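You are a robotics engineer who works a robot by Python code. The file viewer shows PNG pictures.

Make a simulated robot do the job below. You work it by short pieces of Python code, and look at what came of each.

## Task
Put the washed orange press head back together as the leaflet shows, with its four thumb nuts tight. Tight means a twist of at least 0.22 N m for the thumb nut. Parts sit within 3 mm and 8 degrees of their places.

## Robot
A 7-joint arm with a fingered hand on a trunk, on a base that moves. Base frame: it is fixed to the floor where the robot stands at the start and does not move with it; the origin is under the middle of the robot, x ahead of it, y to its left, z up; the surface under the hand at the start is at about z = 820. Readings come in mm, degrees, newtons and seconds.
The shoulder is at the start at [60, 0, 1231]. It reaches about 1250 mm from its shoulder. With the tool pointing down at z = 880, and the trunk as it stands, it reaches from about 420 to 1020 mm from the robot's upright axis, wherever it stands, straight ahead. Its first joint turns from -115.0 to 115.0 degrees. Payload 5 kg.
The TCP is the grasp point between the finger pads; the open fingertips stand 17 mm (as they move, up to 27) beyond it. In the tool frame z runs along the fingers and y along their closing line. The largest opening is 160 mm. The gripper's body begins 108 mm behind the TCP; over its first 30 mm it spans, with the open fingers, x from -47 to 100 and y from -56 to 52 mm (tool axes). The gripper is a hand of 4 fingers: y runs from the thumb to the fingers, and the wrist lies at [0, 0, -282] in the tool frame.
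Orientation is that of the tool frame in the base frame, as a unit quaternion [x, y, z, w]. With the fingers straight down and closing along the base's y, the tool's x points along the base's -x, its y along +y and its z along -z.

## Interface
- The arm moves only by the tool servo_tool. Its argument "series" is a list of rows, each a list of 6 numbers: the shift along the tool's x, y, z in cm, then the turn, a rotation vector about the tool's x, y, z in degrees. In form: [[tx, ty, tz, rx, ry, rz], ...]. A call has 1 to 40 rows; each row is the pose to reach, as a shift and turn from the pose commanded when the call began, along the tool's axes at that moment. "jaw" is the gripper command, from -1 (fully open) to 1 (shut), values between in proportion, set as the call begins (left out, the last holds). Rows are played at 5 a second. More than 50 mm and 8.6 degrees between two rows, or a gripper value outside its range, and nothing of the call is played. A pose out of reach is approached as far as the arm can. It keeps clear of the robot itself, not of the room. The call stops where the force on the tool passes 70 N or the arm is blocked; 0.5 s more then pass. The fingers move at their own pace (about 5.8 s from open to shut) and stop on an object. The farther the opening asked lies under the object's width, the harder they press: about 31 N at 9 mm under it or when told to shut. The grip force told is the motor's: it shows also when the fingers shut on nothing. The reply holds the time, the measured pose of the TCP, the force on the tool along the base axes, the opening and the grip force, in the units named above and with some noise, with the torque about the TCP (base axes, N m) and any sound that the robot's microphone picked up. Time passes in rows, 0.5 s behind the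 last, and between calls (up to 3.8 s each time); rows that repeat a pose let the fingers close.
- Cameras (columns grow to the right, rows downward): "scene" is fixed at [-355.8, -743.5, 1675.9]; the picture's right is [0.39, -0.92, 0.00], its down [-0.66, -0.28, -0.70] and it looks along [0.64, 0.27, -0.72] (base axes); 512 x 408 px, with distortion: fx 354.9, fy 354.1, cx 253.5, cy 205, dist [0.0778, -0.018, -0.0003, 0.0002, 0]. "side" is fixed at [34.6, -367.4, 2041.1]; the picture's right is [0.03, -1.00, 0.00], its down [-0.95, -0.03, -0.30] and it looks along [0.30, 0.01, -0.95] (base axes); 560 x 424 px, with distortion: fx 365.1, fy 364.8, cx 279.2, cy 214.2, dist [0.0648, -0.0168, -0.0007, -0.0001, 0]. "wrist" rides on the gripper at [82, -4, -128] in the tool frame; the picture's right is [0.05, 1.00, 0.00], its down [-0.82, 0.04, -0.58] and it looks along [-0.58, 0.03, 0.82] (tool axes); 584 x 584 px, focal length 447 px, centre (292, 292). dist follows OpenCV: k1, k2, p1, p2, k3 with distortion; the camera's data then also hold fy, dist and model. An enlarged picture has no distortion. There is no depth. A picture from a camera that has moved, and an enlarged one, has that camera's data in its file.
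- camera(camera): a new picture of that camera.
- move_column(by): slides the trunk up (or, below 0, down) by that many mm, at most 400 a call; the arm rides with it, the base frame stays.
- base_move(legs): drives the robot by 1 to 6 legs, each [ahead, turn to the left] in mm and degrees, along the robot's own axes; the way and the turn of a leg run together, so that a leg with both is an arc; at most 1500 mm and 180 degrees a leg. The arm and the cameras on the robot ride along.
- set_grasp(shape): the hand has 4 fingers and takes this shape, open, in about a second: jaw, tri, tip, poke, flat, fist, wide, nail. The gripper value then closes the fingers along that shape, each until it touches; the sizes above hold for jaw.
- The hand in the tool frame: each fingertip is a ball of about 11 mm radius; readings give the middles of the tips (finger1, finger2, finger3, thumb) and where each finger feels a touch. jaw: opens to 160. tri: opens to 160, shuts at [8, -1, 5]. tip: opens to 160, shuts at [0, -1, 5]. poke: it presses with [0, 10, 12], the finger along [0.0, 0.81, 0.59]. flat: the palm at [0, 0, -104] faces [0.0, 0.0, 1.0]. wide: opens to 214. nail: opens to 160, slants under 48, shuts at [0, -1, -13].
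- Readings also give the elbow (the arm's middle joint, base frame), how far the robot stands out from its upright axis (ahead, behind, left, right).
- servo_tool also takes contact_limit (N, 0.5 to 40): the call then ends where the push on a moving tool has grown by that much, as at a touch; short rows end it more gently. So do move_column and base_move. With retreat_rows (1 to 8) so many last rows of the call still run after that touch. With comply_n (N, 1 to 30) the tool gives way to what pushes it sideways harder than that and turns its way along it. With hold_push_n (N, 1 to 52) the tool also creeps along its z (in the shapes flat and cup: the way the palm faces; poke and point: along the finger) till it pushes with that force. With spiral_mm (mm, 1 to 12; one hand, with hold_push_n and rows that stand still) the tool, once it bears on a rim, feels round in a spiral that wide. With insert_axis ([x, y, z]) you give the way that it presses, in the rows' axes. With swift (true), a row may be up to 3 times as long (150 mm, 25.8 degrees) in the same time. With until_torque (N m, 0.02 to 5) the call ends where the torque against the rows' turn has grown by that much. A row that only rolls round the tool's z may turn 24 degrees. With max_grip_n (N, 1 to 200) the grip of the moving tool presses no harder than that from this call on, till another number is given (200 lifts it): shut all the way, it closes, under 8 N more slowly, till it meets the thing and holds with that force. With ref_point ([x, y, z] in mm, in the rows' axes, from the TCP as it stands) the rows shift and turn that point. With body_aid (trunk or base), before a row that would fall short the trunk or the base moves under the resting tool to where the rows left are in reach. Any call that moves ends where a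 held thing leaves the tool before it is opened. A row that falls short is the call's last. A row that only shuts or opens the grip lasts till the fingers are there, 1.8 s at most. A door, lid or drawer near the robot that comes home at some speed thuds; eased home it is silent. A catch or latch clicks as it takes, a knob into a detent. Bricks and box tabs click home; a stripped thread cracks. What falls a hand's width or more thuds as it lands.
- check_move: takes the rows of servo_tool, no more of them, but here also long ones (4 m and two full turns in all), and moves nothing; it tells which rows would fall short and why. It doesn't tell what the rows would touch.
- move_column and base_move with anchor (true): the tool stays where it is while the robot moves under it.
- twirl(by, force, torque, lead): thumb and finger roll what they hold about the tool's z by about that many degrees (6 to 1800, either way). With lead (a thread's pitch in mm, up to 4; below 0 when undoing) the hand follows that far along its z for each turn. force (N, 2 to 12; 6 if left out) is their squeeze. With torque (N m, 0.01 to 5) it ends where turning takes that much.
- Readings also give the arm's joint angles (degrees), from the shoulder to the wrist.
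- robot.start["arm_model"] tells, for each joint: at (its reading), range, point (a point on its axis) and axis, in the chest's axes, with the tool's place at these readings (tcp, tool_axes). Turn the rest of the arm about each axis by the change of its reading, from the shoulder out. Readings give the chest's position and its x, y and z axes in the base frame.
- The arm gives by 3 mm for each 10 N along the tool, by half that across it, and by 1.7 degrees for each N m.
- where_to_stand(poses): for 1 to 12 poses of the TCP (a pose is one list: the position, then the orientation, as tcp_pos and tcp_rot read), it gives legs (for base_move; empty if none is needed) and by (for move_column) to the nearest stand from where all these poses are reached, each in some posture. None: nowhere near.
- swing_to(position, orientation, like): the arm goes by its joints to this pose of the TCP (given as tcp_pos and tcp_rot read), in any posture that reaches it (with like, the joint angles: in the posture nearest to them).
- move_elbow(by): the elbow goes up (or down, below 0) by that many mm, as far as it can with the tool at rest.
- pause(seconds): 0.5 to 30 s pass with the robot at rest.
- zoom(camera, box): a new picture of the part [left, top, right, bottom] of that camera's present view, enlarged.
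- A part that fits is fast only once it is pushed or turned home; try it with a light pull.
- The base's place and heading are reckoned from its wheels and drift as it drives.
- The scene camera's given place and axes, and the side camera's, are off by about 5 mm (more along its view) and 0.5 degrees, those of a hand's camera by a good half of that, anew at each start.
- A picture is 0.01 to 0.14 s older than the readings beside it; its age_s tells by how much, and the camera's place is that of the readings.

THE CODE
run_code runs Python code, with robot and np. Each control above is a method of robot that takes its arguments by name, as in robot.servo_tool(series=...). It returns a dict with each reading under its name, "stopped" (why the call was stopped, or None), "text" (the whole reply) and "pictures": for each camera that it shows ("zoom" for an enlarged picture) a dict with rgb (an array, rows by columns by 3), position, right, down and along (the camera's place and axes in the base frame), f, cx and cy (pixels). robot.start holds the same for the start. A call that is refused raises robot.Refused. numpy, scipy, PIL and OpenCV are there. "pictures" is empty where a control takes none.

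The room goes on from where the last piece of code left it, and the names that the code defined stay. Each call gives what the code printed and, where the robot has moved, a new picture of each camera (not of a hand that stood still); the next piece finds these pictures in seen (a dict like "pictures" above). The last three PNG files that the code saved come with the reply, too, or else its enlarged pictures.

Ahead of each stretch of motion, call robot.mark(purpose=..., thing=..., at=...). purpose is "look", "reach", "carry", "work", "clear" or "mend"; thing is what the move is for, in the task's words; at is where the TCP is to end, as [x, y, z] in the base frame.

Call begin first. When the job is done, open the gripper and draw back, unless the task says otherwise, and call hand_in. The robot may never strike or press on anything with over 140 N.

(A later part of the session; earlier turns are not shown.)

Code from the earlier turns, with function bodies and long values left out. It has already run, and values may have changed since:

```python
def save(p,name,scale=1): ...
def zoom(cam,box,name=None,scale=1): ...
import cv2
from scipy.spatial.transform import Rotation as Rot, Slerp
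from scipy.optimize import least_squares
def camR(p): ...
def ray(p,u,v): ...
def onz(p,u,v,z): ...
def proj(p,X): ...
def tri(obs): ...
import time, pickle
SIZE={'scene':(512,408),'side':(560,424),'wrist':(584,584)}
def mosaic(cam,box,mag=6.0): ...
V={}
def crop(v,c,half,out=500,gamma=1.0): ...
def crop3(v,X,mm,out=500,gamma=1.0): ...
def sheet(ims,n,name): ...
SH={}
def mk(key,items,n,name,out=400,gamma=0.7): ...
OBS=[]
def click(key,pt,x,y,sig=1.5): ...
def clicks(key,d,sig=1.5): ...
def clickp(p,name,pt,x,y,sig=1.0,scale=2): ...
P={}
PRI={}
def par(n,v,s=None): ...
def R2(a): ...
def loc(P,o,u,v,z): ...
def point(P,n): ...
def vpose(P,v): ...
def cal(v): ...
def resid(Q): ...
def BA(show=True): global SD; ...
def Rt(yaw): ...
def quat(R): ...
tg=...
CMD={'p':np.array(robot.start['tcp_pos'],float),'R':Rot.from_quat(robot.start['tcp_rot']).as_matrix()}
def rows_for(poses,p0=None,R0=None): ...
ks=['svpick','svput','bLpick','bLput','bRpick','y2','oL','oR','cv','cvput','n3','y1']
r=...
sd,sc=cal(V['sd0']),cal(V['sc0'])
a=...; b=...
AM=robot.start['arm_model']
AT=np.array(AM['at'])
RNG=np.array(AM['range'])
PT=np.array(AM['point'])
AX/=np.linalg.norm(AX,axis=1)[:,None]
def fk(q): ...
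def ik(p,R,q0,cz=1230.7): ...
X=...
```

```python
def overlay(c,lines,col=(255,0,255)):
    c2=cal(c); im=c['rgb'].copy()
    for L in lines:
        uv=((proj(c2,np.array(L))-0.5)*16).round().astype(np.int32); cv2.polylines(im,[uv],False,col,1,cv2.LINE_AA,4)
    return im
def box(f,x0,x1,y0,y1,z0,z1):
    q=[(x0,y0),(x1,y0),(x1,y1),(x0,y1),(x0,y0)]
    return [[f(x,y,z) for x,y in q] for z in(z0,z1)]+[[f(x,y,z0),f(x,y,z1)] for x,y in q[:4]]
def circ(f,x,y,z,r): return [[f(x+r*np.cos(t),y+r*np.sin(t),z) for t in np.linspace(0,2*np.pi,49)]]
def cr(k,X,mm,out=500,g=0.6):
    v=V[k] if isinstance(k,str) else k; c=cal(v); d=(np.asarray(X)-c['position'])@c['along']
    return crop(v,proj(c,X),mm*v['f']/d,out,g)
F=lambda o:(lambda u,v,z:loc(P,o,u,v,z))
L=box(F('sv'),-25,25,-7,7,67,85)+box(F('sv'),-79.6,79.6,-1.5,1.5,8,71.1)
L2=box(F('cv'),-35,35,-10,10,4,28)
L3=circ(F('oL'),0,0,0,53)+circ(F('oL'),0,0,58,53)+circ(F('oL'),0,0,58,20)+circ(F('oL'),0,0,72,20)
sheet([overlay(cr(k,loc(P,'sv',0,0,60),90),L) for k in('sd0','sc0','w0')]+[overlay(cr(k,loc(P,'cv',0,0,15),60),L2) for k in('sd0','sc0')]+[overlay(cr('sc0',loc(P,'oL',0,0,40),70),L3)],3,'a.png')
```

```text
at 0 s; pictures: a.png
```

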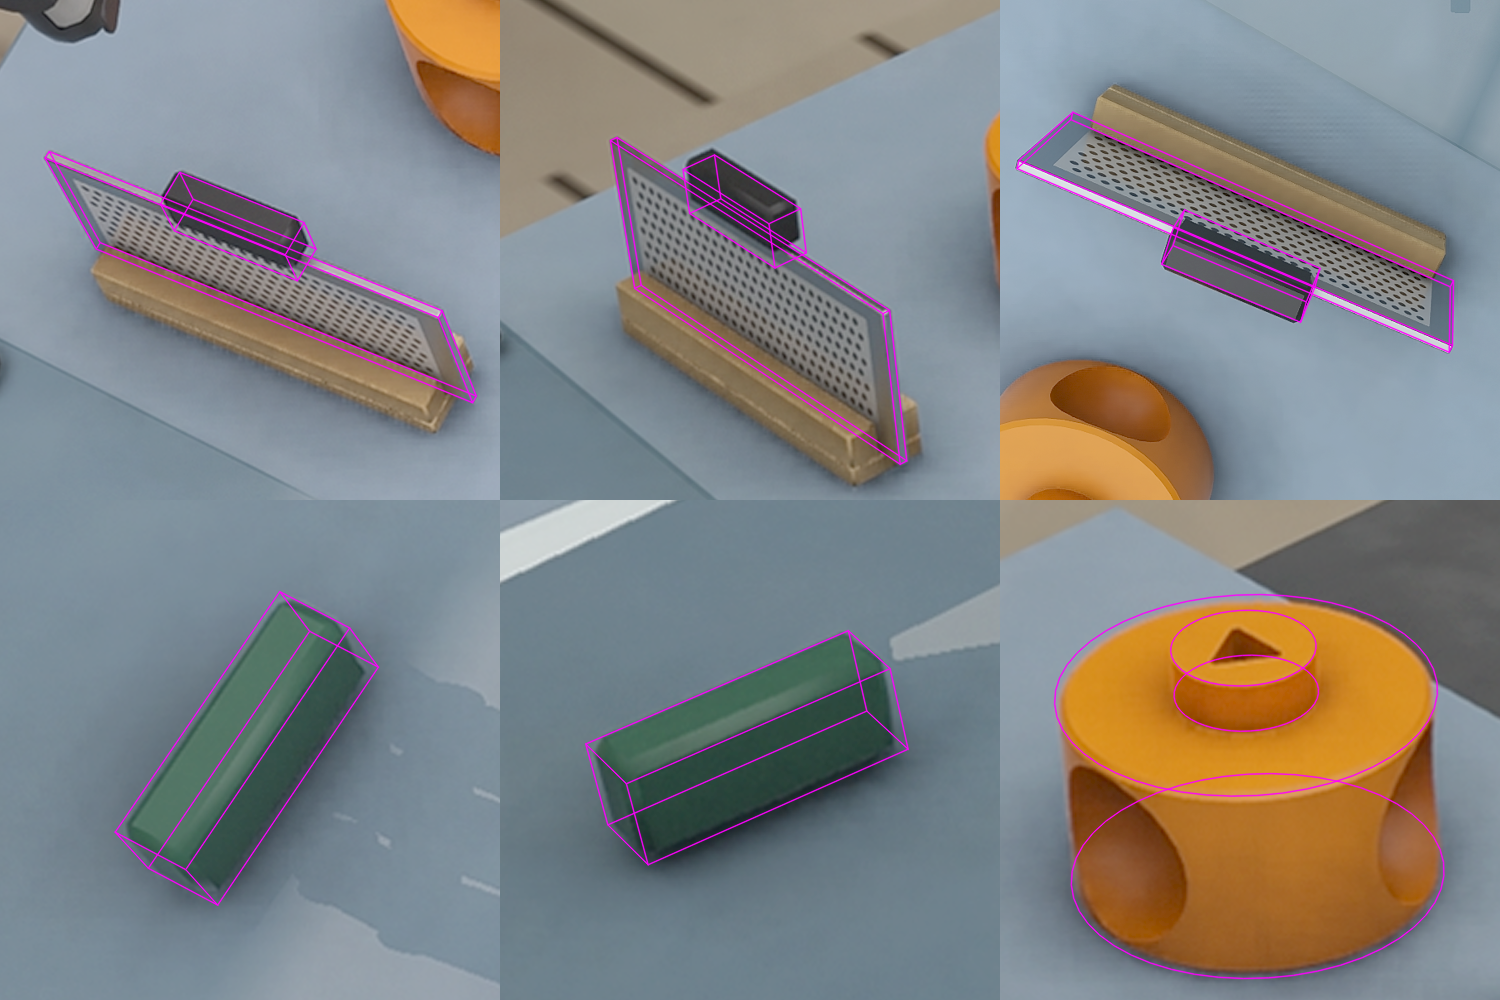

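```python
LAST={}
def yawof(R): return np.degrees(np.arctan2(R[1,0],R[0,0]))
CMD['yaw']=180.
def upd(r,show=True):
    LAST.clear();LAST.update(r)
    CMD['p']=np.array(r['tcp_pos'],float); CMD['R']=Rot.from_quat(r['tcp_rot']).as_matrix()
    CMD['yaw']+=(yawof(CMD['R'])-CMD['yaw']+180)%360-180
    if show:
        print(' | '.join(l for l in r['text'].split('\n') if not l.startswith(('stands out','chest axes','trunk travel','tcp_rot'))),'| yaw %.2f'%CMD['yaw'],'tilt',np.degrees(CMD['R'][:2,2]))
    return r
def plan(wps,step=40,astep=8,rad=40,ease=2.5,minrows=1):
    pts=[np.r_[CMD['p'],CMD['yaw']]]+[np.r_[np.asarray(p,float),y] for p,y in wps]
    D=[pts[0]]
    for i in range(1,len(pts)):
        a,b=pts[i-1],pts[i]
        if i<len(pts)-1:
            c=pts[i+1]; la,lc=np.linalg.norm((b-a)[:3]),np.linalg.norm((c-b)[:3]); rr=rad[i-1] if isinstance(rad,(list,tuple)) else rad
            s=b+(a-b)*min(0.5,rr/max(la,1e-6)); e=b+(c-b)*min(0.5,rr/max(lc,1e-6))
            d0=D[-1]; D+=[d0+(s-d0)*t for t in np.linspace(0,1,20)[1:]]
            D+=[(1-t)**2*s+2*t*(1-t)*b+t*t*e for t in np.linspace(0,1,20)[1:]]
        else:
            d0=D[-1]; D+=[d0+(b-d0)*t for t in np.linspace(0,1,20)[1:]]
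    D=np.array(D); d=np.diff(D,axis=0); S=np.r_[0,np.cumsum(np.maximum(np.linalg.norm(d[:,:3],axis=1)/step,np.abs(d[:,3])/astep)+1e-9)]
    n=max(minrows,int(np.ceil(S[-1])))
    while True:
        k=np.arange(n); w=np.minimum(1,np.minimum(k+0.8,n-k-0.2)/ease) if ease else np.ones(n)
        if w.sum()>=S[-1]-1e-6: break
        n+=1
    s=np.cumsum(w)/w.sum()*S[-1]
    Q=np.array([np.interp(s,S,D[:,j]) for j in range(4)]).T
    return [(q[:3],Rt(q[3])) for q in Q],Q
def jw(opening): return float(np.clip(1-opening/80,-1,1))
def go(wps,opening=None,check=True,hold=0,step=40,astep=8,rad=40,ease=2.5,minrows=1,**kw):
    poses,Q=plan(wps,step,astep,rad,ease,minrows); poses+=poses[-1:]*hold
    assert len(poses)<=40,len(poses)
    rows=rows_for(poses)
    if check:
        c=robot.check_move(series=rows)
        if 'every row is in reach' not in c['text']: raise RuntimeError(c['text'])
    if opening is not None: kw['jaw']=jw(opening)
    y0=CMD['yaw']; r=robot.servo_tool(series=rows,**kw)
    if not r['stopped']: CMD['yaw']=Q[-1,3]
    print('rows',len(rows),'aim',Q[-1]); return upd(r)
def still(n=1,**kw): return upd(robot.servo_tool(series=[[0,0,0,0,0,0]]*n,**kw))
def mark(purpose,thing,at): robot.mark(purpose=purpose,thing=thing,at=[round(float(x),1) for x in at])
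PIN=np.array([0,-1,5.])
def tcp_for(X,yaw,off=PIN): return np.asarray(X,float)-Rt(yaw)@off
UP=np.array([0,0,1.])
yaw=P['sv.a']+180; T=tcp_for(loc(P,'sv',0,0,79.5),yaw)
mark('reach','sieve',T)
upd(robot.set_grasp(shape='tip'))
upd(robot.move_column(by=310,anchor=True))
r=go([(T+UP*110,yaw),(T+UP*55,yaw)],opening=48)
```

```text
time: 0.9 | tcp_pos: [633.9, 74.2, 1139.9] | ft_force: [-0.5, 0.0, 0.8] | wrist_torque: [0.01, -0.01, 0.0] | gripper_width: 159.8 | grasp_force: 0.0 | shape: tip | fingertips: [[29.6, 122.7, -14.5], [0.1, 90.0, 8.3], [-30.1, 122.8, -13.9], [-0.5, -92.9, 4.8]] | joint angles: [18.4, 21.3, 31.1, 112.0, -14.1, 50.4, -70.0] | elbow: [271.1, -47.6, 1680.4] | robot x, y, heading: [-0.4, 3.5, 0.1] | chest position: [0.8, -0.2, 1230.7] | yaw 180.00 tilt [0. 0.]
time: 6.0 | tcp_pos: [633.7, 74.3, 1139.7] | ft_force: [0.8, -0.6, 1.0] | wrist_torque: [0.0, -0.03, 0.03] | gripper_width: 159.8 | grasp_force: 0.0 | shape: tip | fingertips: [[30.4, 125.4, -14.9], [0.1, 90.0, 8.3], [-29.2, 124.5, -15.2], [-0.5, -92.9, 4.8]] | joint angles: [4.4, 48.3, 14.2, 114.8, -31.3, 20.6, -55.1] | elbow: [462.0, -19.1, 1838.4] | robot x, y, heading: [-0.4, 3.5, 0.1] | chest position: [-0.5, 1.0, 1537.4] | yaw 180.00 tilt [0. 0.]
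rows 17 aim [701.67   0.39 957.86  68.11]
time: 9.9 | tcp_pos: [702.8, -0.5, 955.9] | ft_force: [0.0, -0.7, 0.7] | wrist_torque: [-0.03, 0.01, 0.0] | gripper_width: 49.4 | grasp_force: 0.0 | shape: tip | fingertips: [[30.1, 122.5, -13.1], [0.1, 34.3, 5.7], [-29.6, 122.7, -13.4], [-0.5, -36.9, 4.0]] | joint angles: [-3.3, 69.6, -4.1, 95.7, 14.1, 15.2, 10.0] | elbow: [543.7, 22.3, 1672.9] | joints allow a turn about the tool's z of: [200.0, -250.0] | robot x, y, heading: [-0.4, 3.5, 0.1] | chest position: [-0.3, 1.1, 1537.4] | yaw 68.08 tilt [ 0.06 -0.09]
at 10 s; pictures: scene, wrist, side
```

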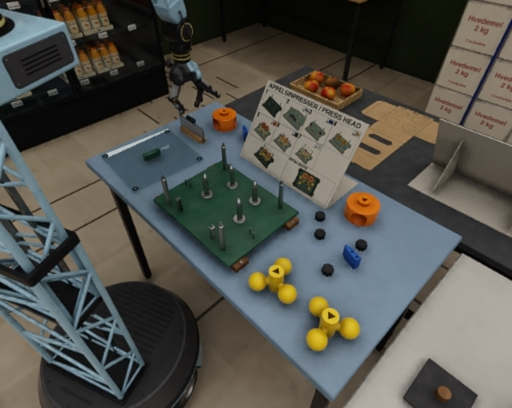

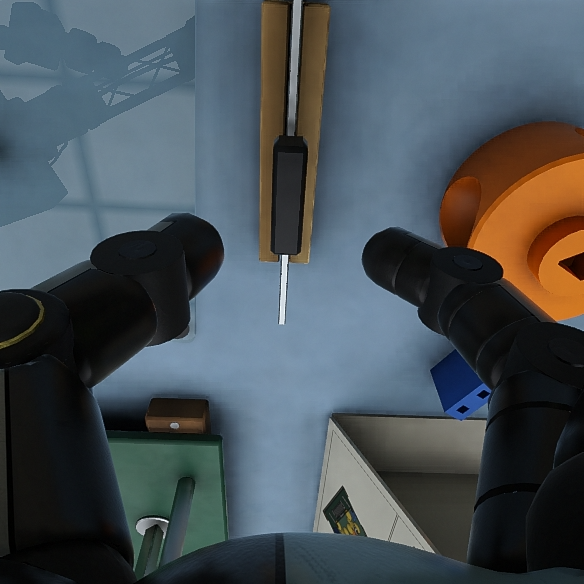

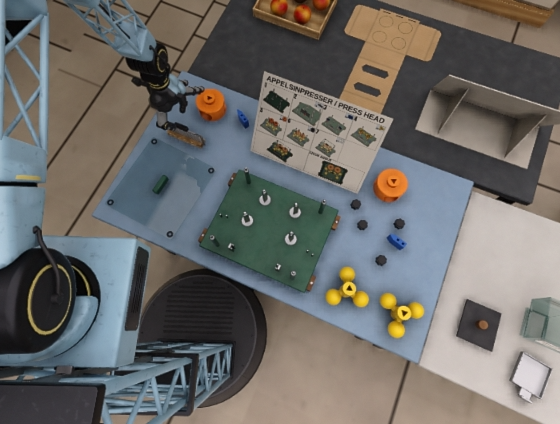

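```python
_w=robot.start['pictures']['wrist']; _R0=Rot.from_quat(robot.start['tcp_rot']).as_matrix()
MT=_R0.T@(_w['position']-np.array(robot.start['tcp_pos'])); MR=_R0.T@camR(_w); print(MT)
def tcp_of(v):
    R=camR(v)@MR.T; return np.array(v['position'])-R@MT,R
def wshot(name,box=(0,0,584,584),mag=3,free=True):
    v=mosaic('wrist',list(box),mag); v['name']=name; v['R']=camR(v); V[name]=v
    v['tcp'],v['tR']=tcp_of(v); v['rd']={k:LAST[k] for k in LAST if k not in('pictures','text')}
    if free:
        for i in range(3): par(f'{name}.t{i}',0,0.3); par(f'{name}.r{i}',0,0.05)
    print(name,'tcp from cam',v['tcp'],'yaw %.2f'%yawof(v['tR']),'tilt',np.degrees(v['tR'][:2,2]),'last',CMD['p']); return v
def ask(k,pts,mm=12,n=4,name='a.png',out=400,g=0.7):
    cs=[];ims=[]
    for pt in pts:
        kk,pt=(k,pt) if isinstance(pt,str) else pt
        c=cr(kk,point(P,pt),mm,out,g); cs.append(c); im=c['rgb'].copy()
        cv2.putText(im,pt,(5,20),0,0.6,(255,255,0),1,cv2.LINE_AA); ims.append(im)
    SH[k]=(cs,n,out); sheet(ims,n,name)
for i in range(3): par(f'w0.t{i}',0,0.3); par(f'w0.r{i}',0,0.05)
wshot('w1')
ask('w1',['sv.R','bL.h1','bL.h2','bL.bl','postBL','oL.c1','bL.tl','bL.tr'])
```

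```text
[  79.9   -4.9 -126.9]
w1 tcp from cam [704.8    0.17 958.51] yaw 68.09 tilt [-0.01 -0.08] last [702.8  -0.5 955.9]
at 10 s; pictures: a.png
```

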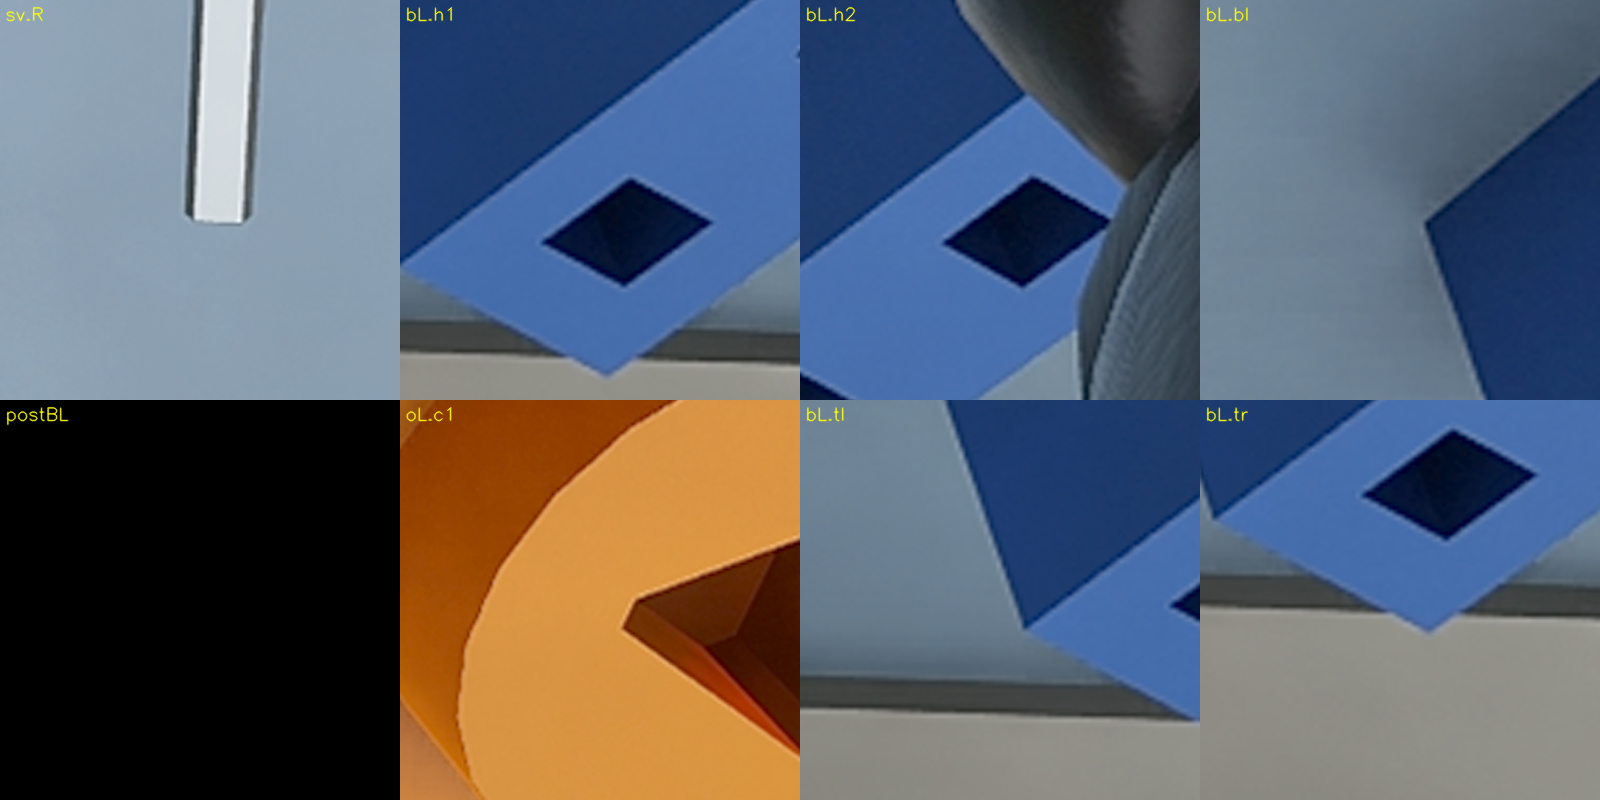

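```python
def rel(r,p=None):
    p=p or r['pictures']['wrist']; R=Rot.from_quat(r['tcp_rot']).as_matrix()
    return R.T@(p['position']-np.array(r['tcp_pos'])), np.degrees(Rot.from_matrix(R.T@camR(p)@MR.T).as_rotvec())
print(LAST['pictures'].keys(), LAST['tcp_rot'], robot.start['tcp_rot'])
if 'wrist' in LAST['pictures']: print(rel(LAST),LAST['pictures']['wrist']['position'])
print(rel(LAST,seen['wrist']),seen['wrist']['position'],V['w1']['position'])
print(robot.check_move(series=[[0,0,0,0,0,0]])['text'])
print(CMD['p']+np.array(LAST['fingertips'])@CMD['R'].T)
```

```text
dict_keys([]) [0.829, 0.56, 0.0, 0.001] [0.0, 1.0, 0.0, 0.0]
(array([  81.29,   -3.13, -129.5 ]), array([ 0.08, -0.01, -0.01])) [ 730.1   76.3 1085.3] [ 730.1   76.3 1085.3]
every row is in reach
fingertips at the last pose, as now bent (base frame): [[826.0, -17.0, 970.0], [734.0, -12.0, 951.0], [805.0, -73.0, 970.0], [668.0, 14.0, 953.0]]
[[827.67 -18.29 969.17]
 [734.66 -13.22 950.26]
 [805.56 -73.74 969.54]
 [668.39  12.81 951.84]]
at 10 s; pictures: scene, wrist, side
```

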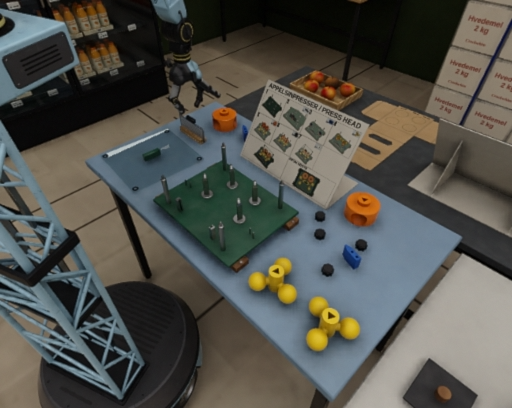

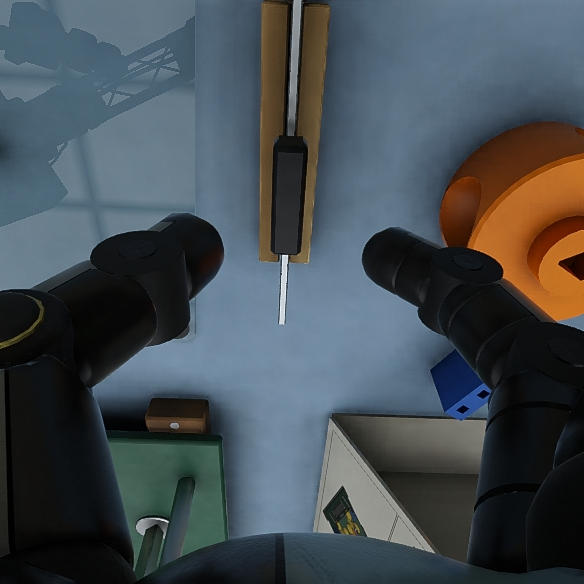

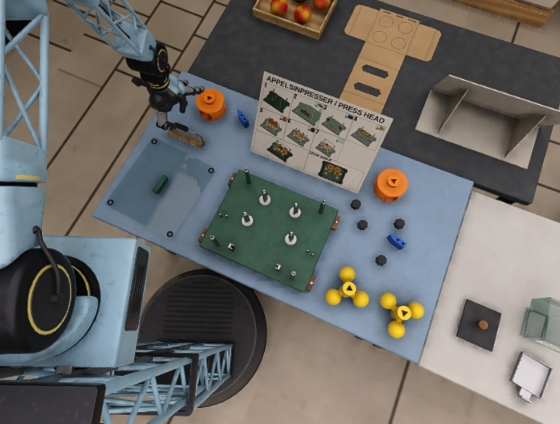

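```python
MT=np.array([82,-4,-128.])
def upd(r,show=True):
    LAST.clear();LAST.update(r)
    w=robot.camera(camera='wrist')['pictures']['wrist']; CMD['p'],CMD['R']=tcp_of(w)
    CMD['yaw']+=(yawof(CMD['R'])-CMD['yaw']+180)%360-180
    if show:
        print(' | '.join(l for l in r['text'].split('\n') if not l.startswith(('stands out','chest axes','trunk travel','tcp_rot','robot x','elbow','shape'))),'\n   CAM tcp',CMD['p'],'yaw %.2f'%CMD['yaw'],'tilt',np.degrees(CMD['R'][:2,2]))
    return r
upd(dict(LAST))
V['w1']['tcp'],V['w1']['tR']=tcp_of(V['w1'])
clicks('w1',{'sv.R':[(218,224)],'bL.h1':[(628,232)],'bL.h2':[(1028,232)],'bL.bl':[(1424,223)],'oL.c1':[(630,614)],'bL.tl':[(1023,629)],'bL.tr':[(1429,633)]},2.5)
BA()
```

```text
time: 9.9 | tcp_pos: [702.8, -0.5, 955.9] | ft_force: [0.0, -0.7, 0.7] | wrist_torque: [-0.03, 0.01, 0.0] | gripper_width: 49.4 | grasp_force: 0.0 | fingertips: [[30.1, 122.5, -13.1], [0.1, 34.3, 5.7], [-29.6, 122.7, -13.4], [-0.5, -36.9, 4.0]] | joint angles: [-3.3, 69.6, -4.1, 95.7, 14.1, 15.2, 10.0] | joints allow a turn about the tool's z of: [200.0, -250.0] | chest position: [-0.3, 1.1, 1537.4] 
   CAM tcp [703.18  -1.44 957.41] yaw 68.09 tilt [-0.01 -0.08]
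rms 0.4718441712521582
scene.t0 -3.15±2.76; scene.r0 0.57±0.04; scene.t1 -1.22±1.74; scene.r1 -0.34±0.09; scene.t2 -3.35±3.03; scene.r2 -0.40±0.10; scene.f 0.0017±0.00; side.t0 1.33±1.93; side.r0 0.01±0.07; side.t1 1.17±1.80; side.r1 -0.10±0.07; side.t2 -0.17±3.56; side.r2 -0.15±0.13; side.f 0.0002±0.00; wrist.t0 -0.70±0.64; wrist.r0 0.04±0.10; wrist.t1 0.88±1.31; wrist.r1 -0.18±0.11; wrist.t2 1.92±1.89; wrist.r2 -0.09±0.12; wrist.f -0.0009±0.00; pl.x 355.17±1.00; pl.y -324.40±0.90; pl.a -111.90±0.13; y1.x 160.87±1.55; y1.y -580.32±1.35; y1.a -1.72±0.67; y2.x 95.59±1.90; y2.y -742.67±1.57; y2.a 43.58±0.64; oR.x 525.80±1.80; oR.y -737.26±1.07; oR.a 60.73±0.72; oL.x 828.12±0.57; oL.y -85.51±0.68; oL.a 37.38±0.53; cv.x 505.99±0.53; cv.y 66.73±0.58; cv.a -26.21±0.14; sv.x 700.80±0.44; sv.y -0.18±0.49; sv.a -111.87±0.16; bL.x 771.22±0.69; bL.y -209.91±0.65; bL.a 36.64±0.21; bR.x 321.82±1.85; bR.y -755.38±1.25; bR.a 51.28±0.24; zt 818.61±2.13; pu 134.91±0.18; pv 121.90±0.17; zpost 154.52±0.57; zsh 126.17±0.52; zcol 39.72±0.53; zpin 61.68±0.53; zg 85.47±0.57; rsh 9.69±0.16; rh 11.08±0.06; hy 71.48±0.50; ho 71.77±0.27; hcv 3.58±0.51; cu 134.98±0.17; cw 121.89±0.17; svL 79.48±0.17; svH 71.39±0.36; svb 9.20±1.68; svm 70.04±0.18; svmz 63.87±0.41; bh 43.73±0.17; bd 10.01±0.08; bb 20.07±0.10; bw 8.90±0.07; bt 39.72±0.17; guo 87.94±0.15; gui 74.88±0.14; gv -114.80±0.21; gw 7.05±0.07; svt 0.19±0.62; sBL.u -55.93±0.27; sBL.v 84.92±0.30; sBL.a 51.86±2.12; sBR.u 56.02±0.26; sBR.v 85.01±0.31; sBR.a 23.76±2.18; sFL.u -80.07±0.28; sFL.v -6.95±0.26; sFL.a 24.47±2.23; sFR.u 80.02±0.25; sFR.v -6.94±0.26; sFR.a 52.19±1.97; pL1.u -165.75±0.35; pL1.v -29.35±0.31; pL2.u -146.39±0.33; pL2.v -24.28±0.28; pR2.u 146.31±0.31; pR2.v -24.25±0.29; pR1.u 165.64±0.32; pR1.v -29.26±0.29; n1.x 459.15±1.57; n1.y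 -621.20±1.01; n2.x 385.24±1.63; n2.y -641.91±1.10; n3.x 393.67±1.90; n3.y -767.51±1.22; n4.x 264.64±1.77; n4.y -699.29±1.30; hn 19.76±0.50; w0.t0 -0.01±0.30; w0.r0 -0.02±0.05; w0.t1 0.13±0.30; w0.r1 0.00±0.05; w0.t2 -0.16±0.30; w0.r2 -0.02±0.05; w1.t0 -0.01±0.30; w1.r0 0.02±0.05; w1.t1 -0.11±0.30; w1.r1 -0.01±0.05; w1.t2 0.17±0.31; w1.r2 0.01±0.05
at 10 s; pictures: none, as the robot has not moved
```

```python
def sph(v,C,r):
    o=cal(v)['position']; d=np.asarray(C)-o; D=np.linalg.norm(d); d/=D; a=np.cross(d,[1,0.1,0]); a/=np.linalg.norm(a); b=np.cross(d,a)
    c=o+d*(D-r*r/D); rr=r*np.sqrt(1-r*r/D/D); return [[c+rr*(a*np.cos(t)+b*np.sin(t)) for t in np.linspace(0,2*np.pi,61)]]
def fshot(cam,X,name=None,mag=6):
    uv=proj(cal(dict(robot.start['pictures'][cam],cam=cam)),X); W,H=SIZE[cam]
    v=mosaic(cam,[uv[0]-1,uv[1]-1,uv[0]+1,uv[1]+1],mag); v['R']=camR(v)
    if name: v['name']=name; V[name]=v
    return v
v=V['w1']; tips=v['tcp']+np.array(LAST['fingertips'])@v['tR'].T
a=fshot('scene',v['tcp']); b=fshot('side',v['tcp'])
sheet([overlay(cr(k,v['tcp']-5*UP,60,700,0.45),sph(k,tips[1],11)+sph(k,tips[3],12)) for k in(v,a,b)],3,'a.png')
```

```text
at 10 s; pictures: none, as the robot has not moved
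```

View /workdir/runs/start0/a.png

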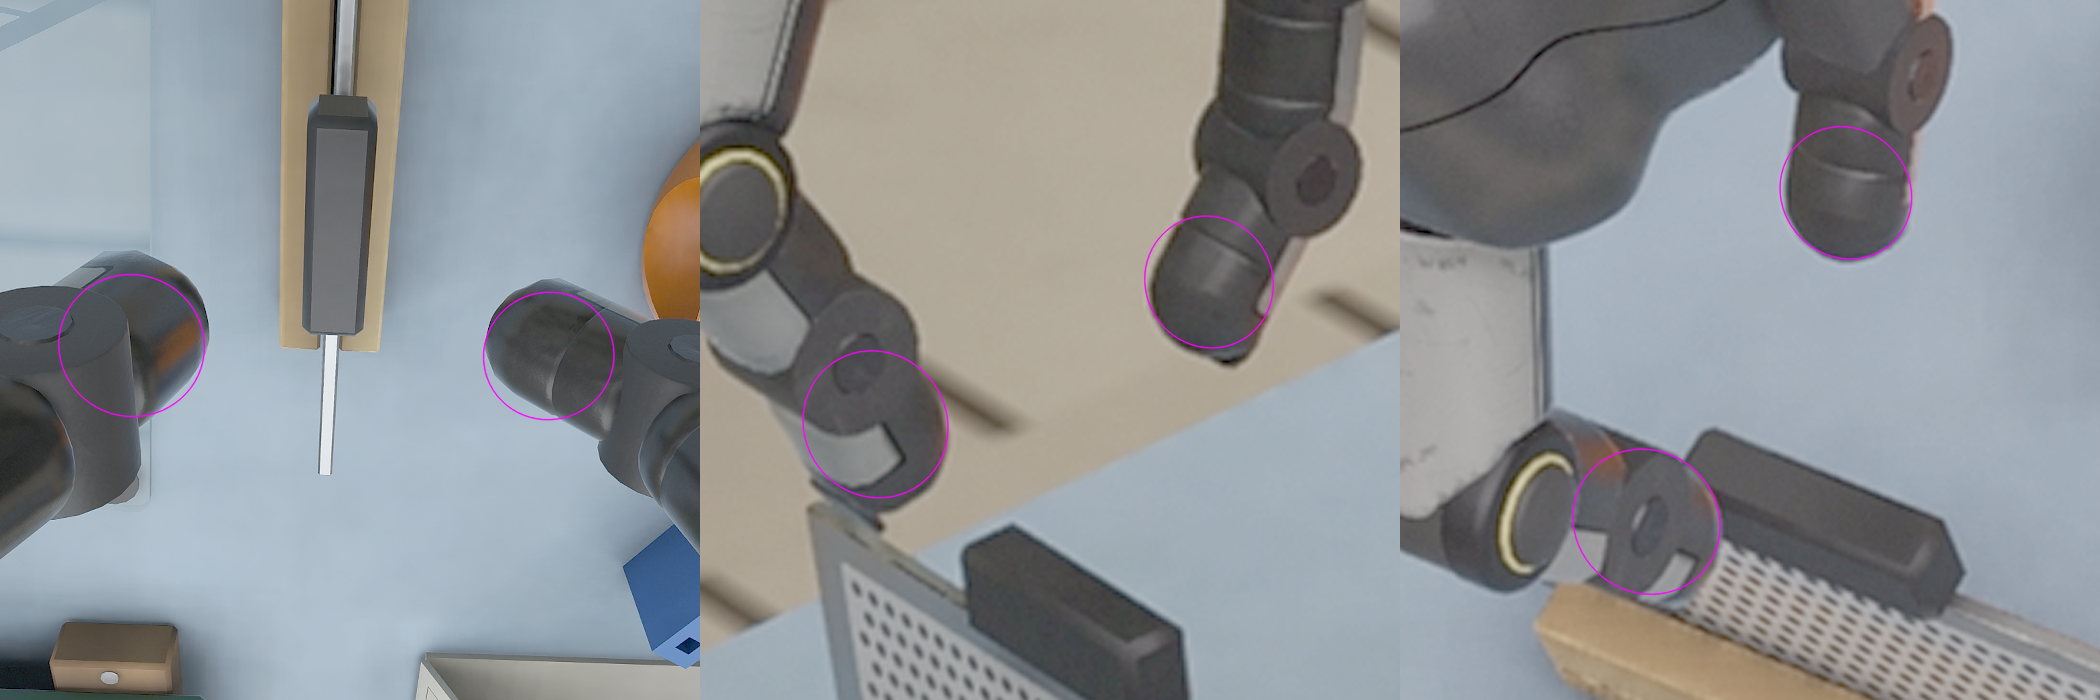

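```python
PIN=np.array([-0.2,-0.4,5.])
def tcp_for(X,yaw,off=None): return np.asarray(X,float)-Rt(yaw)@(PIN if off is None else np.asarray(off))
yaw=P['sv.a']+180; T=tcp_for(loc(P,'sv',0,0,79.5),yaw)
mark('reach','sieve',T)
go([(T,yaw)],opening=24,step=16)
still(1,jaw=1,max_grip_n=18)
```

```text
rows 6 aim [701.25  -0.15 903.11  68.13]
time: 11.5 | tcp_pos: [700.5, 0.7, 903.2] | ft_force: [0.2, -0.3, -0.1] | wrist_torque: [0.02, -0.01, -0.02] | gripper_width: 23.9 | grasp_force: 0.1 | fingertips: [[30.1, 123.5, -15.4], [0.1, 21.8, 5.3], [-30.5, 124.7, -14.9], [0.4, -23.5, 3.7]] | joint angles: [-3.0, 75.2, -3.6, 91.8, 14.3, 13.3, 10.0] | joints allow a turn about the tool's z of: [200.0, -250.0] | chest position: [-0.3, 1.0, 1537.4] 
   CAM tcp [699.9    1.54 903.82] yaw 68.16 tilt [-0.09 -0.2 ]
time: 13.0 | tcp_pos: [701.5, 1.5, 903.5] | ft_force: [1.5, -0.5, 0.4] | mean force: [0.05, -0.14, 0.1] | wrist_torque: [-0.06, -0.05, -0.01] | gripper_width: 11.3 | grasp_force: 17.9 | fingertips: [[30.0, 110.8, -4.1], [-0.4, 13.4, 5.8], [-30.6, 110.1, -3.8], [-0.3, -16.9, 2.2]] | touch: [-, [0.5, 6.4, 6.2], -, [0.4, -7.3, 2.5]] | joint angles: [-3.0, 75.3, -3.6, 91.7, 14.3, 13.3, 10.0] | joints allow a turn about the tool's z of: [200.0, -250.0] | chest position: [-0.2, 1.0, 1537.4] 
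   CAM tcp [700.79   0.85 903.48] yaw 68.11 tilt [-0.06 -0.26]
at 13 s; pictures: scene, wrist, side
```

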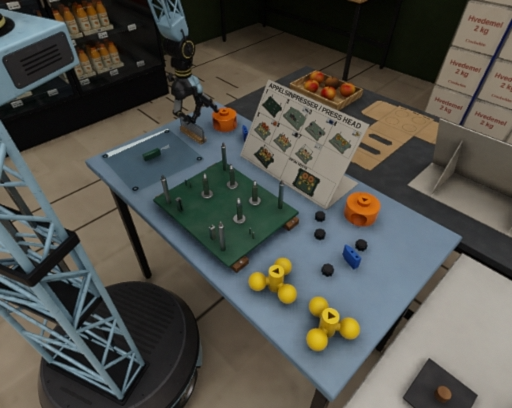

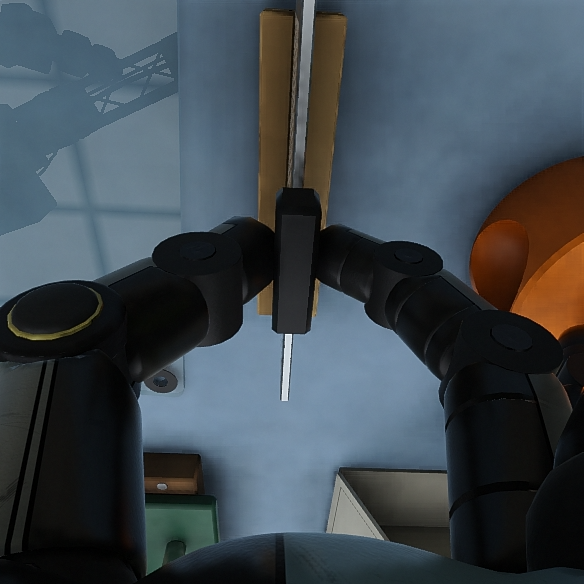

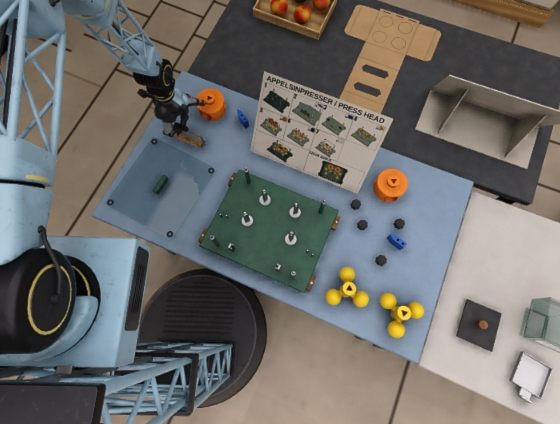

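```python
import re
KEY='fingertips at the last pose, as now bent (base frame)'
def cmd_pose(n=10):
    # the commanded pose, from check_move (moves nothing)
    rng=np.random.default_rng(1); A=[];B=[]; ft=np.array(LAST['fingertips'])
    for i in range(n):
        d=rng.uniform(-1,1,3)*np.array([60,60,20])-[0,0,20]
        c=robot.check_move(series=[[float(x) for x in d/10]+[0,0,0]])
        A+=list(ft+d);B+=list(c[KEY])
    A=np.array(A).reshape(n,4,3);B=np.array(B).reshape(n,4,3)
    R=Rot.align_vectors((B-B.mean(0)).reshape(-1,3),(A-A.mean(0)).reshape(-1,3))[0].as_matrix(); E=B-A@R.T
    return E.mean((0,1)),R,E.std((0,1)),E.mean(0)
t=time.time(); p,R,s,E=cmd_pose(); print(p,yawof(R),np.degrees(R[:2,2]),s,E,time.time()-t)
for n in('w0','w1'):
    for i in range(3): PRI[f'{n}.t{i}']=(0,0.8); PRI[f'{n}.r{i}']=(0,0.1)
def Rq(q): return Rot.from_rotvec(np.radians([q[4],q[5],0])).as_matrix()@Rt(q[3])
def q_of(p,R,yref):
    z=R[:,2]; w=np.cross([0,0,-1.],z); n=np.linalg.norm(w); w=w*(np.arcsin(n)/n if n>1e-9 else 1)
    y=yawof(Rot.from_rotvec(-w).as_matrix()@R); return np.r_[p,yref+(y-yref+180)%360-180,np.degrees(w[:2])]
C={'q':q_of(p,R,68)}; LOG=[]
def upd(r,show=True,resync=False):
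    LAST.clear();LAST.update(r)
    if resync or r.get('stopped'):
        p,R,_,_=cmd_pose(); C['q']=q_of(p,R,C['q'][3])
    w=robot.camera(camera='wrist')['pictures']['wrist']; qc=q_of(*tcp_of(w),C['q'][3]); qr=q_of(np.array(r['tcp_pos']),Rot.from_quat(r['tcp_rot']).as_matrix(),C['q'][3])
    LOG.append((r['time'],C['q'].copy(),qr,qc))
    if show:
        print(' | '.join(l for l in r['text'].split('\n') if not l.startswith(('stands out','chest axes','trunk travel','tcp_rot','robot x','elbow','shape','joints allow'))),'\n   cmd',C['q'],'read-cmd',qr-C['q'],'cam-cmd',qc-C['q'])
    return r
def Q6(w):
    if isinstance(w,np.ndarray) and w.shape==(6,): return w
    return np.r_[np.asarray(w[0],float),w[1],w[2] if len(w)>2 else (0,0)]
def plan(wps,step=40,astep=8,rad=40,ease=2.5,minrows=1):
    pts=[C['q']]+[Q6(w) for w in wps]; D=[pts[0]]
    for i in range(1,len(pts)):
        a,b=pts[i-1],pts[i]
        if i<len(pts)-1:
            c=pts[i+1]; la,lc=np.linalg.norm((b-a)[:3]),np.linalg.norm((c-b)[:3]); rr=rad[i-1] if isinstance(rad,(list,tuple)) else rad
            s=b+(a-b)*min(0.5,rr/max(la,1e-6)); e=b+(c-b)*min(0.5,rr/max(lc,1e-6))
            d0=D[-1]; D+=[d0+(s-d0)*t for t in np.linspace(0,1,20)[1:]]
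            D+=[(1-t)**2*s+2*t*(1-t)*b+t*t*e for t in np.linspace(0,1,20)[1:]]
        else:
            d0=D[-1]; D+=[d0+(b-d0)*t for t in np.linspace(0,1,20)[1:]]
    D=np.array(D); d=np.diff(D,axis=0); S=np.r_[0,np.cumsum(np.maximum(np.linalg.norm(d[:,:3],axis=1)/step,np.linalg.norm(d[:,3:],axis=1)/astep)+1e-9)]
    n=max(minrows,int(np.ceil(S[-1])))
    while True:
        k=np.arange(n); w=np.minimum(1,np.minimum(k+0.8,n-k-0.2)/ease) if ease else np.ones(n)
        if w.sum()>=S[-1]-1e-6: break
        n+=1
    s=np.cumsum(w)/w.sum()*S[-1]
    return np.array([np.interp(s,S,D[:,j]) for j in range(6)]).T
def rowsQ(Q): return rows_for([(q[:3],Rq(q)) for q in Q],C['q'][:3],Rq(C['q']))
def go(wps,opening=None,check=True,dry=False,hold=0,step=40,astep=8,rad=40,ease=2.5,minrows=1,**kw):
    Q=plan(wps,step,astep,rad,ease,minrows); Q=np.vstack([Q]+[Q[-1:]]*hold); assert len(Q)<=40,len(Q)
    rows=rowsQ(Q)
    if check:
        c=robot.check_move(series=rows)
        if dry: print(len(rows),c['text']); return Q
        if 'every row is in reach' not in c['text']: raise RuntimeError(c['text'])
    if opening is not None: kw['jaw']=jw(opening)
    r=robot.servo_tool(series=rows,**kw); C['q']=Q[-1].copy()
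    print('rows',len(rows)); return upd(r,resync=any(k in kw for k in('comply_n','hold_push_n','until_torque','body_aid')))
def still(n=1,**kw): return upd(robot.servo_tool(series=[[0,0,0,0,0,0]]*n,**kw),resync=any(k in kw for k in('comply_n','hold_push_n')))
def atz(X,z): return np.array([X[0],X[1],z],float)
yaw=P['pl.a']+180; T=tcp_for(loc(P,'pl',0,P['gv'],36+71),yaw); p0=C['q'][:3]
mark('carry','sieve',T)
go([(atz(p0,1000),C['q'][3]),(atz(p0+(T-p0)*0.3,1066),yaw),(atz(p0+(T-p0)*0.8,1062),yaw),(atz(T,1040),yaw),(atz(T,996),yaw)],step=35)
```

```text
[700.68   1.96 902.8 ] 68.13959321348308 [0.04 0.16] [0.54 0.32 0.45] [[700.33   1.68 902.89]
 [700.84   2.1  902.83]
 [701.34   2.16 903.26]
 [700.22   1.93 902.21]] 1.3508977890014648
rows 22
time: 17.9 | tcp_pos: [246.8, -282.1, 996.7] | ft_force: [-0.6, 0.5, -0.5] | wrist_torque: [0.0, -0.03, 0.01] | gripper_width: 10.7 | grasp_force: 17.6 | fingertips: [[29.5, 96.2, 4.6], [-0.4, 13.4, 5.8], [-29.2, 95.6, 3.9], [-0.3, -16.9, 2.2]] | touch: [-, [0.2, 7.0, 4.9], -, [0.3, -7.0, 4.4]] | joint angles: [48.9, 63.6, -6.4, 137.8, -15.2, -21.9, -15.8] | chest position: [-0.4, 0.6, 1537.4] 
   cmd [ 249.1  -281.55  996.     68.1     0.      0.  ] read-cmd [-2.3  -0.55  0.7   0.04  0.03  0.16] cam-cmd [-0.87 -1.12  1.3   0.06  0.02  0.26]
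at 18 s; pictures: scene, wrist, side
```

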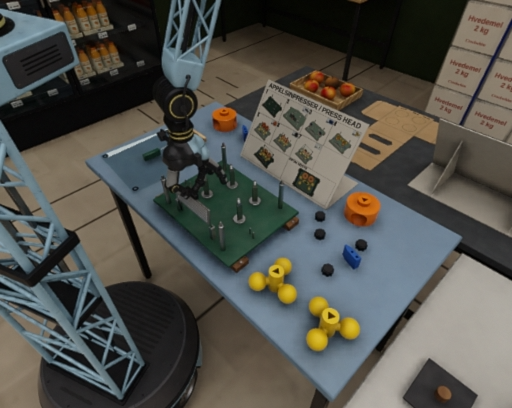

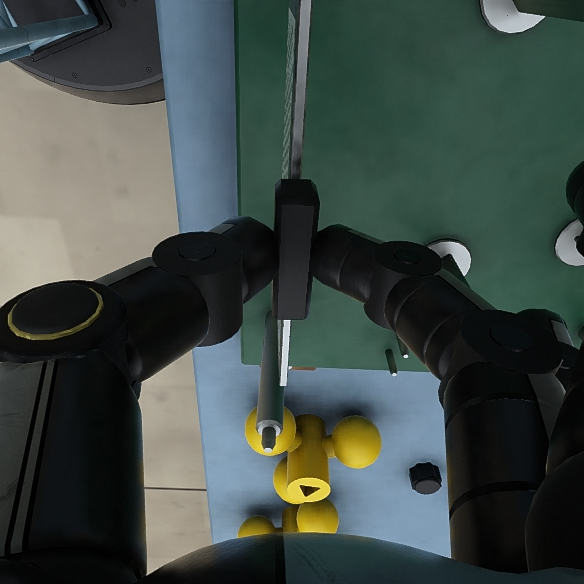

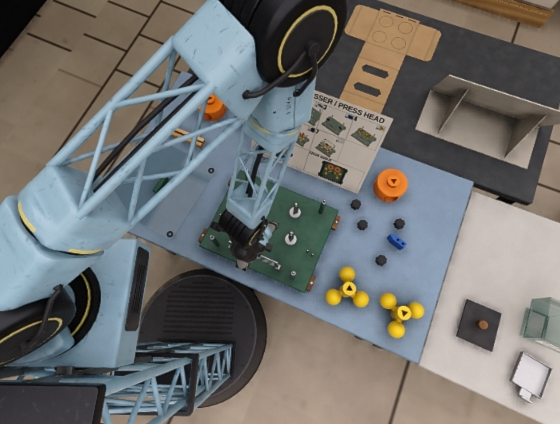

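```python
def wshot(name,box=(0,0,584,584),mag=3,free=True):
    v=mosaic('wrist',list(box),mag); v['name']=name; v['R']=camR(v); V[name]=v
    v['tcp'],v['tR']=tcp_of(v); v['rd']={k:LAST[k] for k in LAST if k not in('pictures','text')}; v['cmd']=C['q'].copy()
    if free:
        for i in range(3): par(f'{name}.t{i}',0,0.8); par(f'{name}.r{i}',0,0.1)
    print(name,'cam-cmd',q_of(v['tcp'],v['tR'],C['q'][3])-C['q']); return v
X=loc(P,'pl',0,-115,120)
a=fshot('scene',X,'sc2'); b=fshot('side',X,'sd2'); wshot('w2')
ca=cr('sc2',X,120,1100,0.7); cb=cr('sd2',X,120,1100,0.7); SH['sc2']=([ca],1,1100); SH['sd2']=([cb],1,1100)
save(ca,'a.png');save(cb,'b.png'); cw=crop(V['w2'],(876,876),876,1168,0.6); SH['w2full']=([cw],1,1168); save(cw,'c.png')
```

```text
w2 cam-cmd [-0.87 -1.12  1.3   0.06  0.02  0.26]
at 18 s; pictures: a.png, b.png, c.png
```

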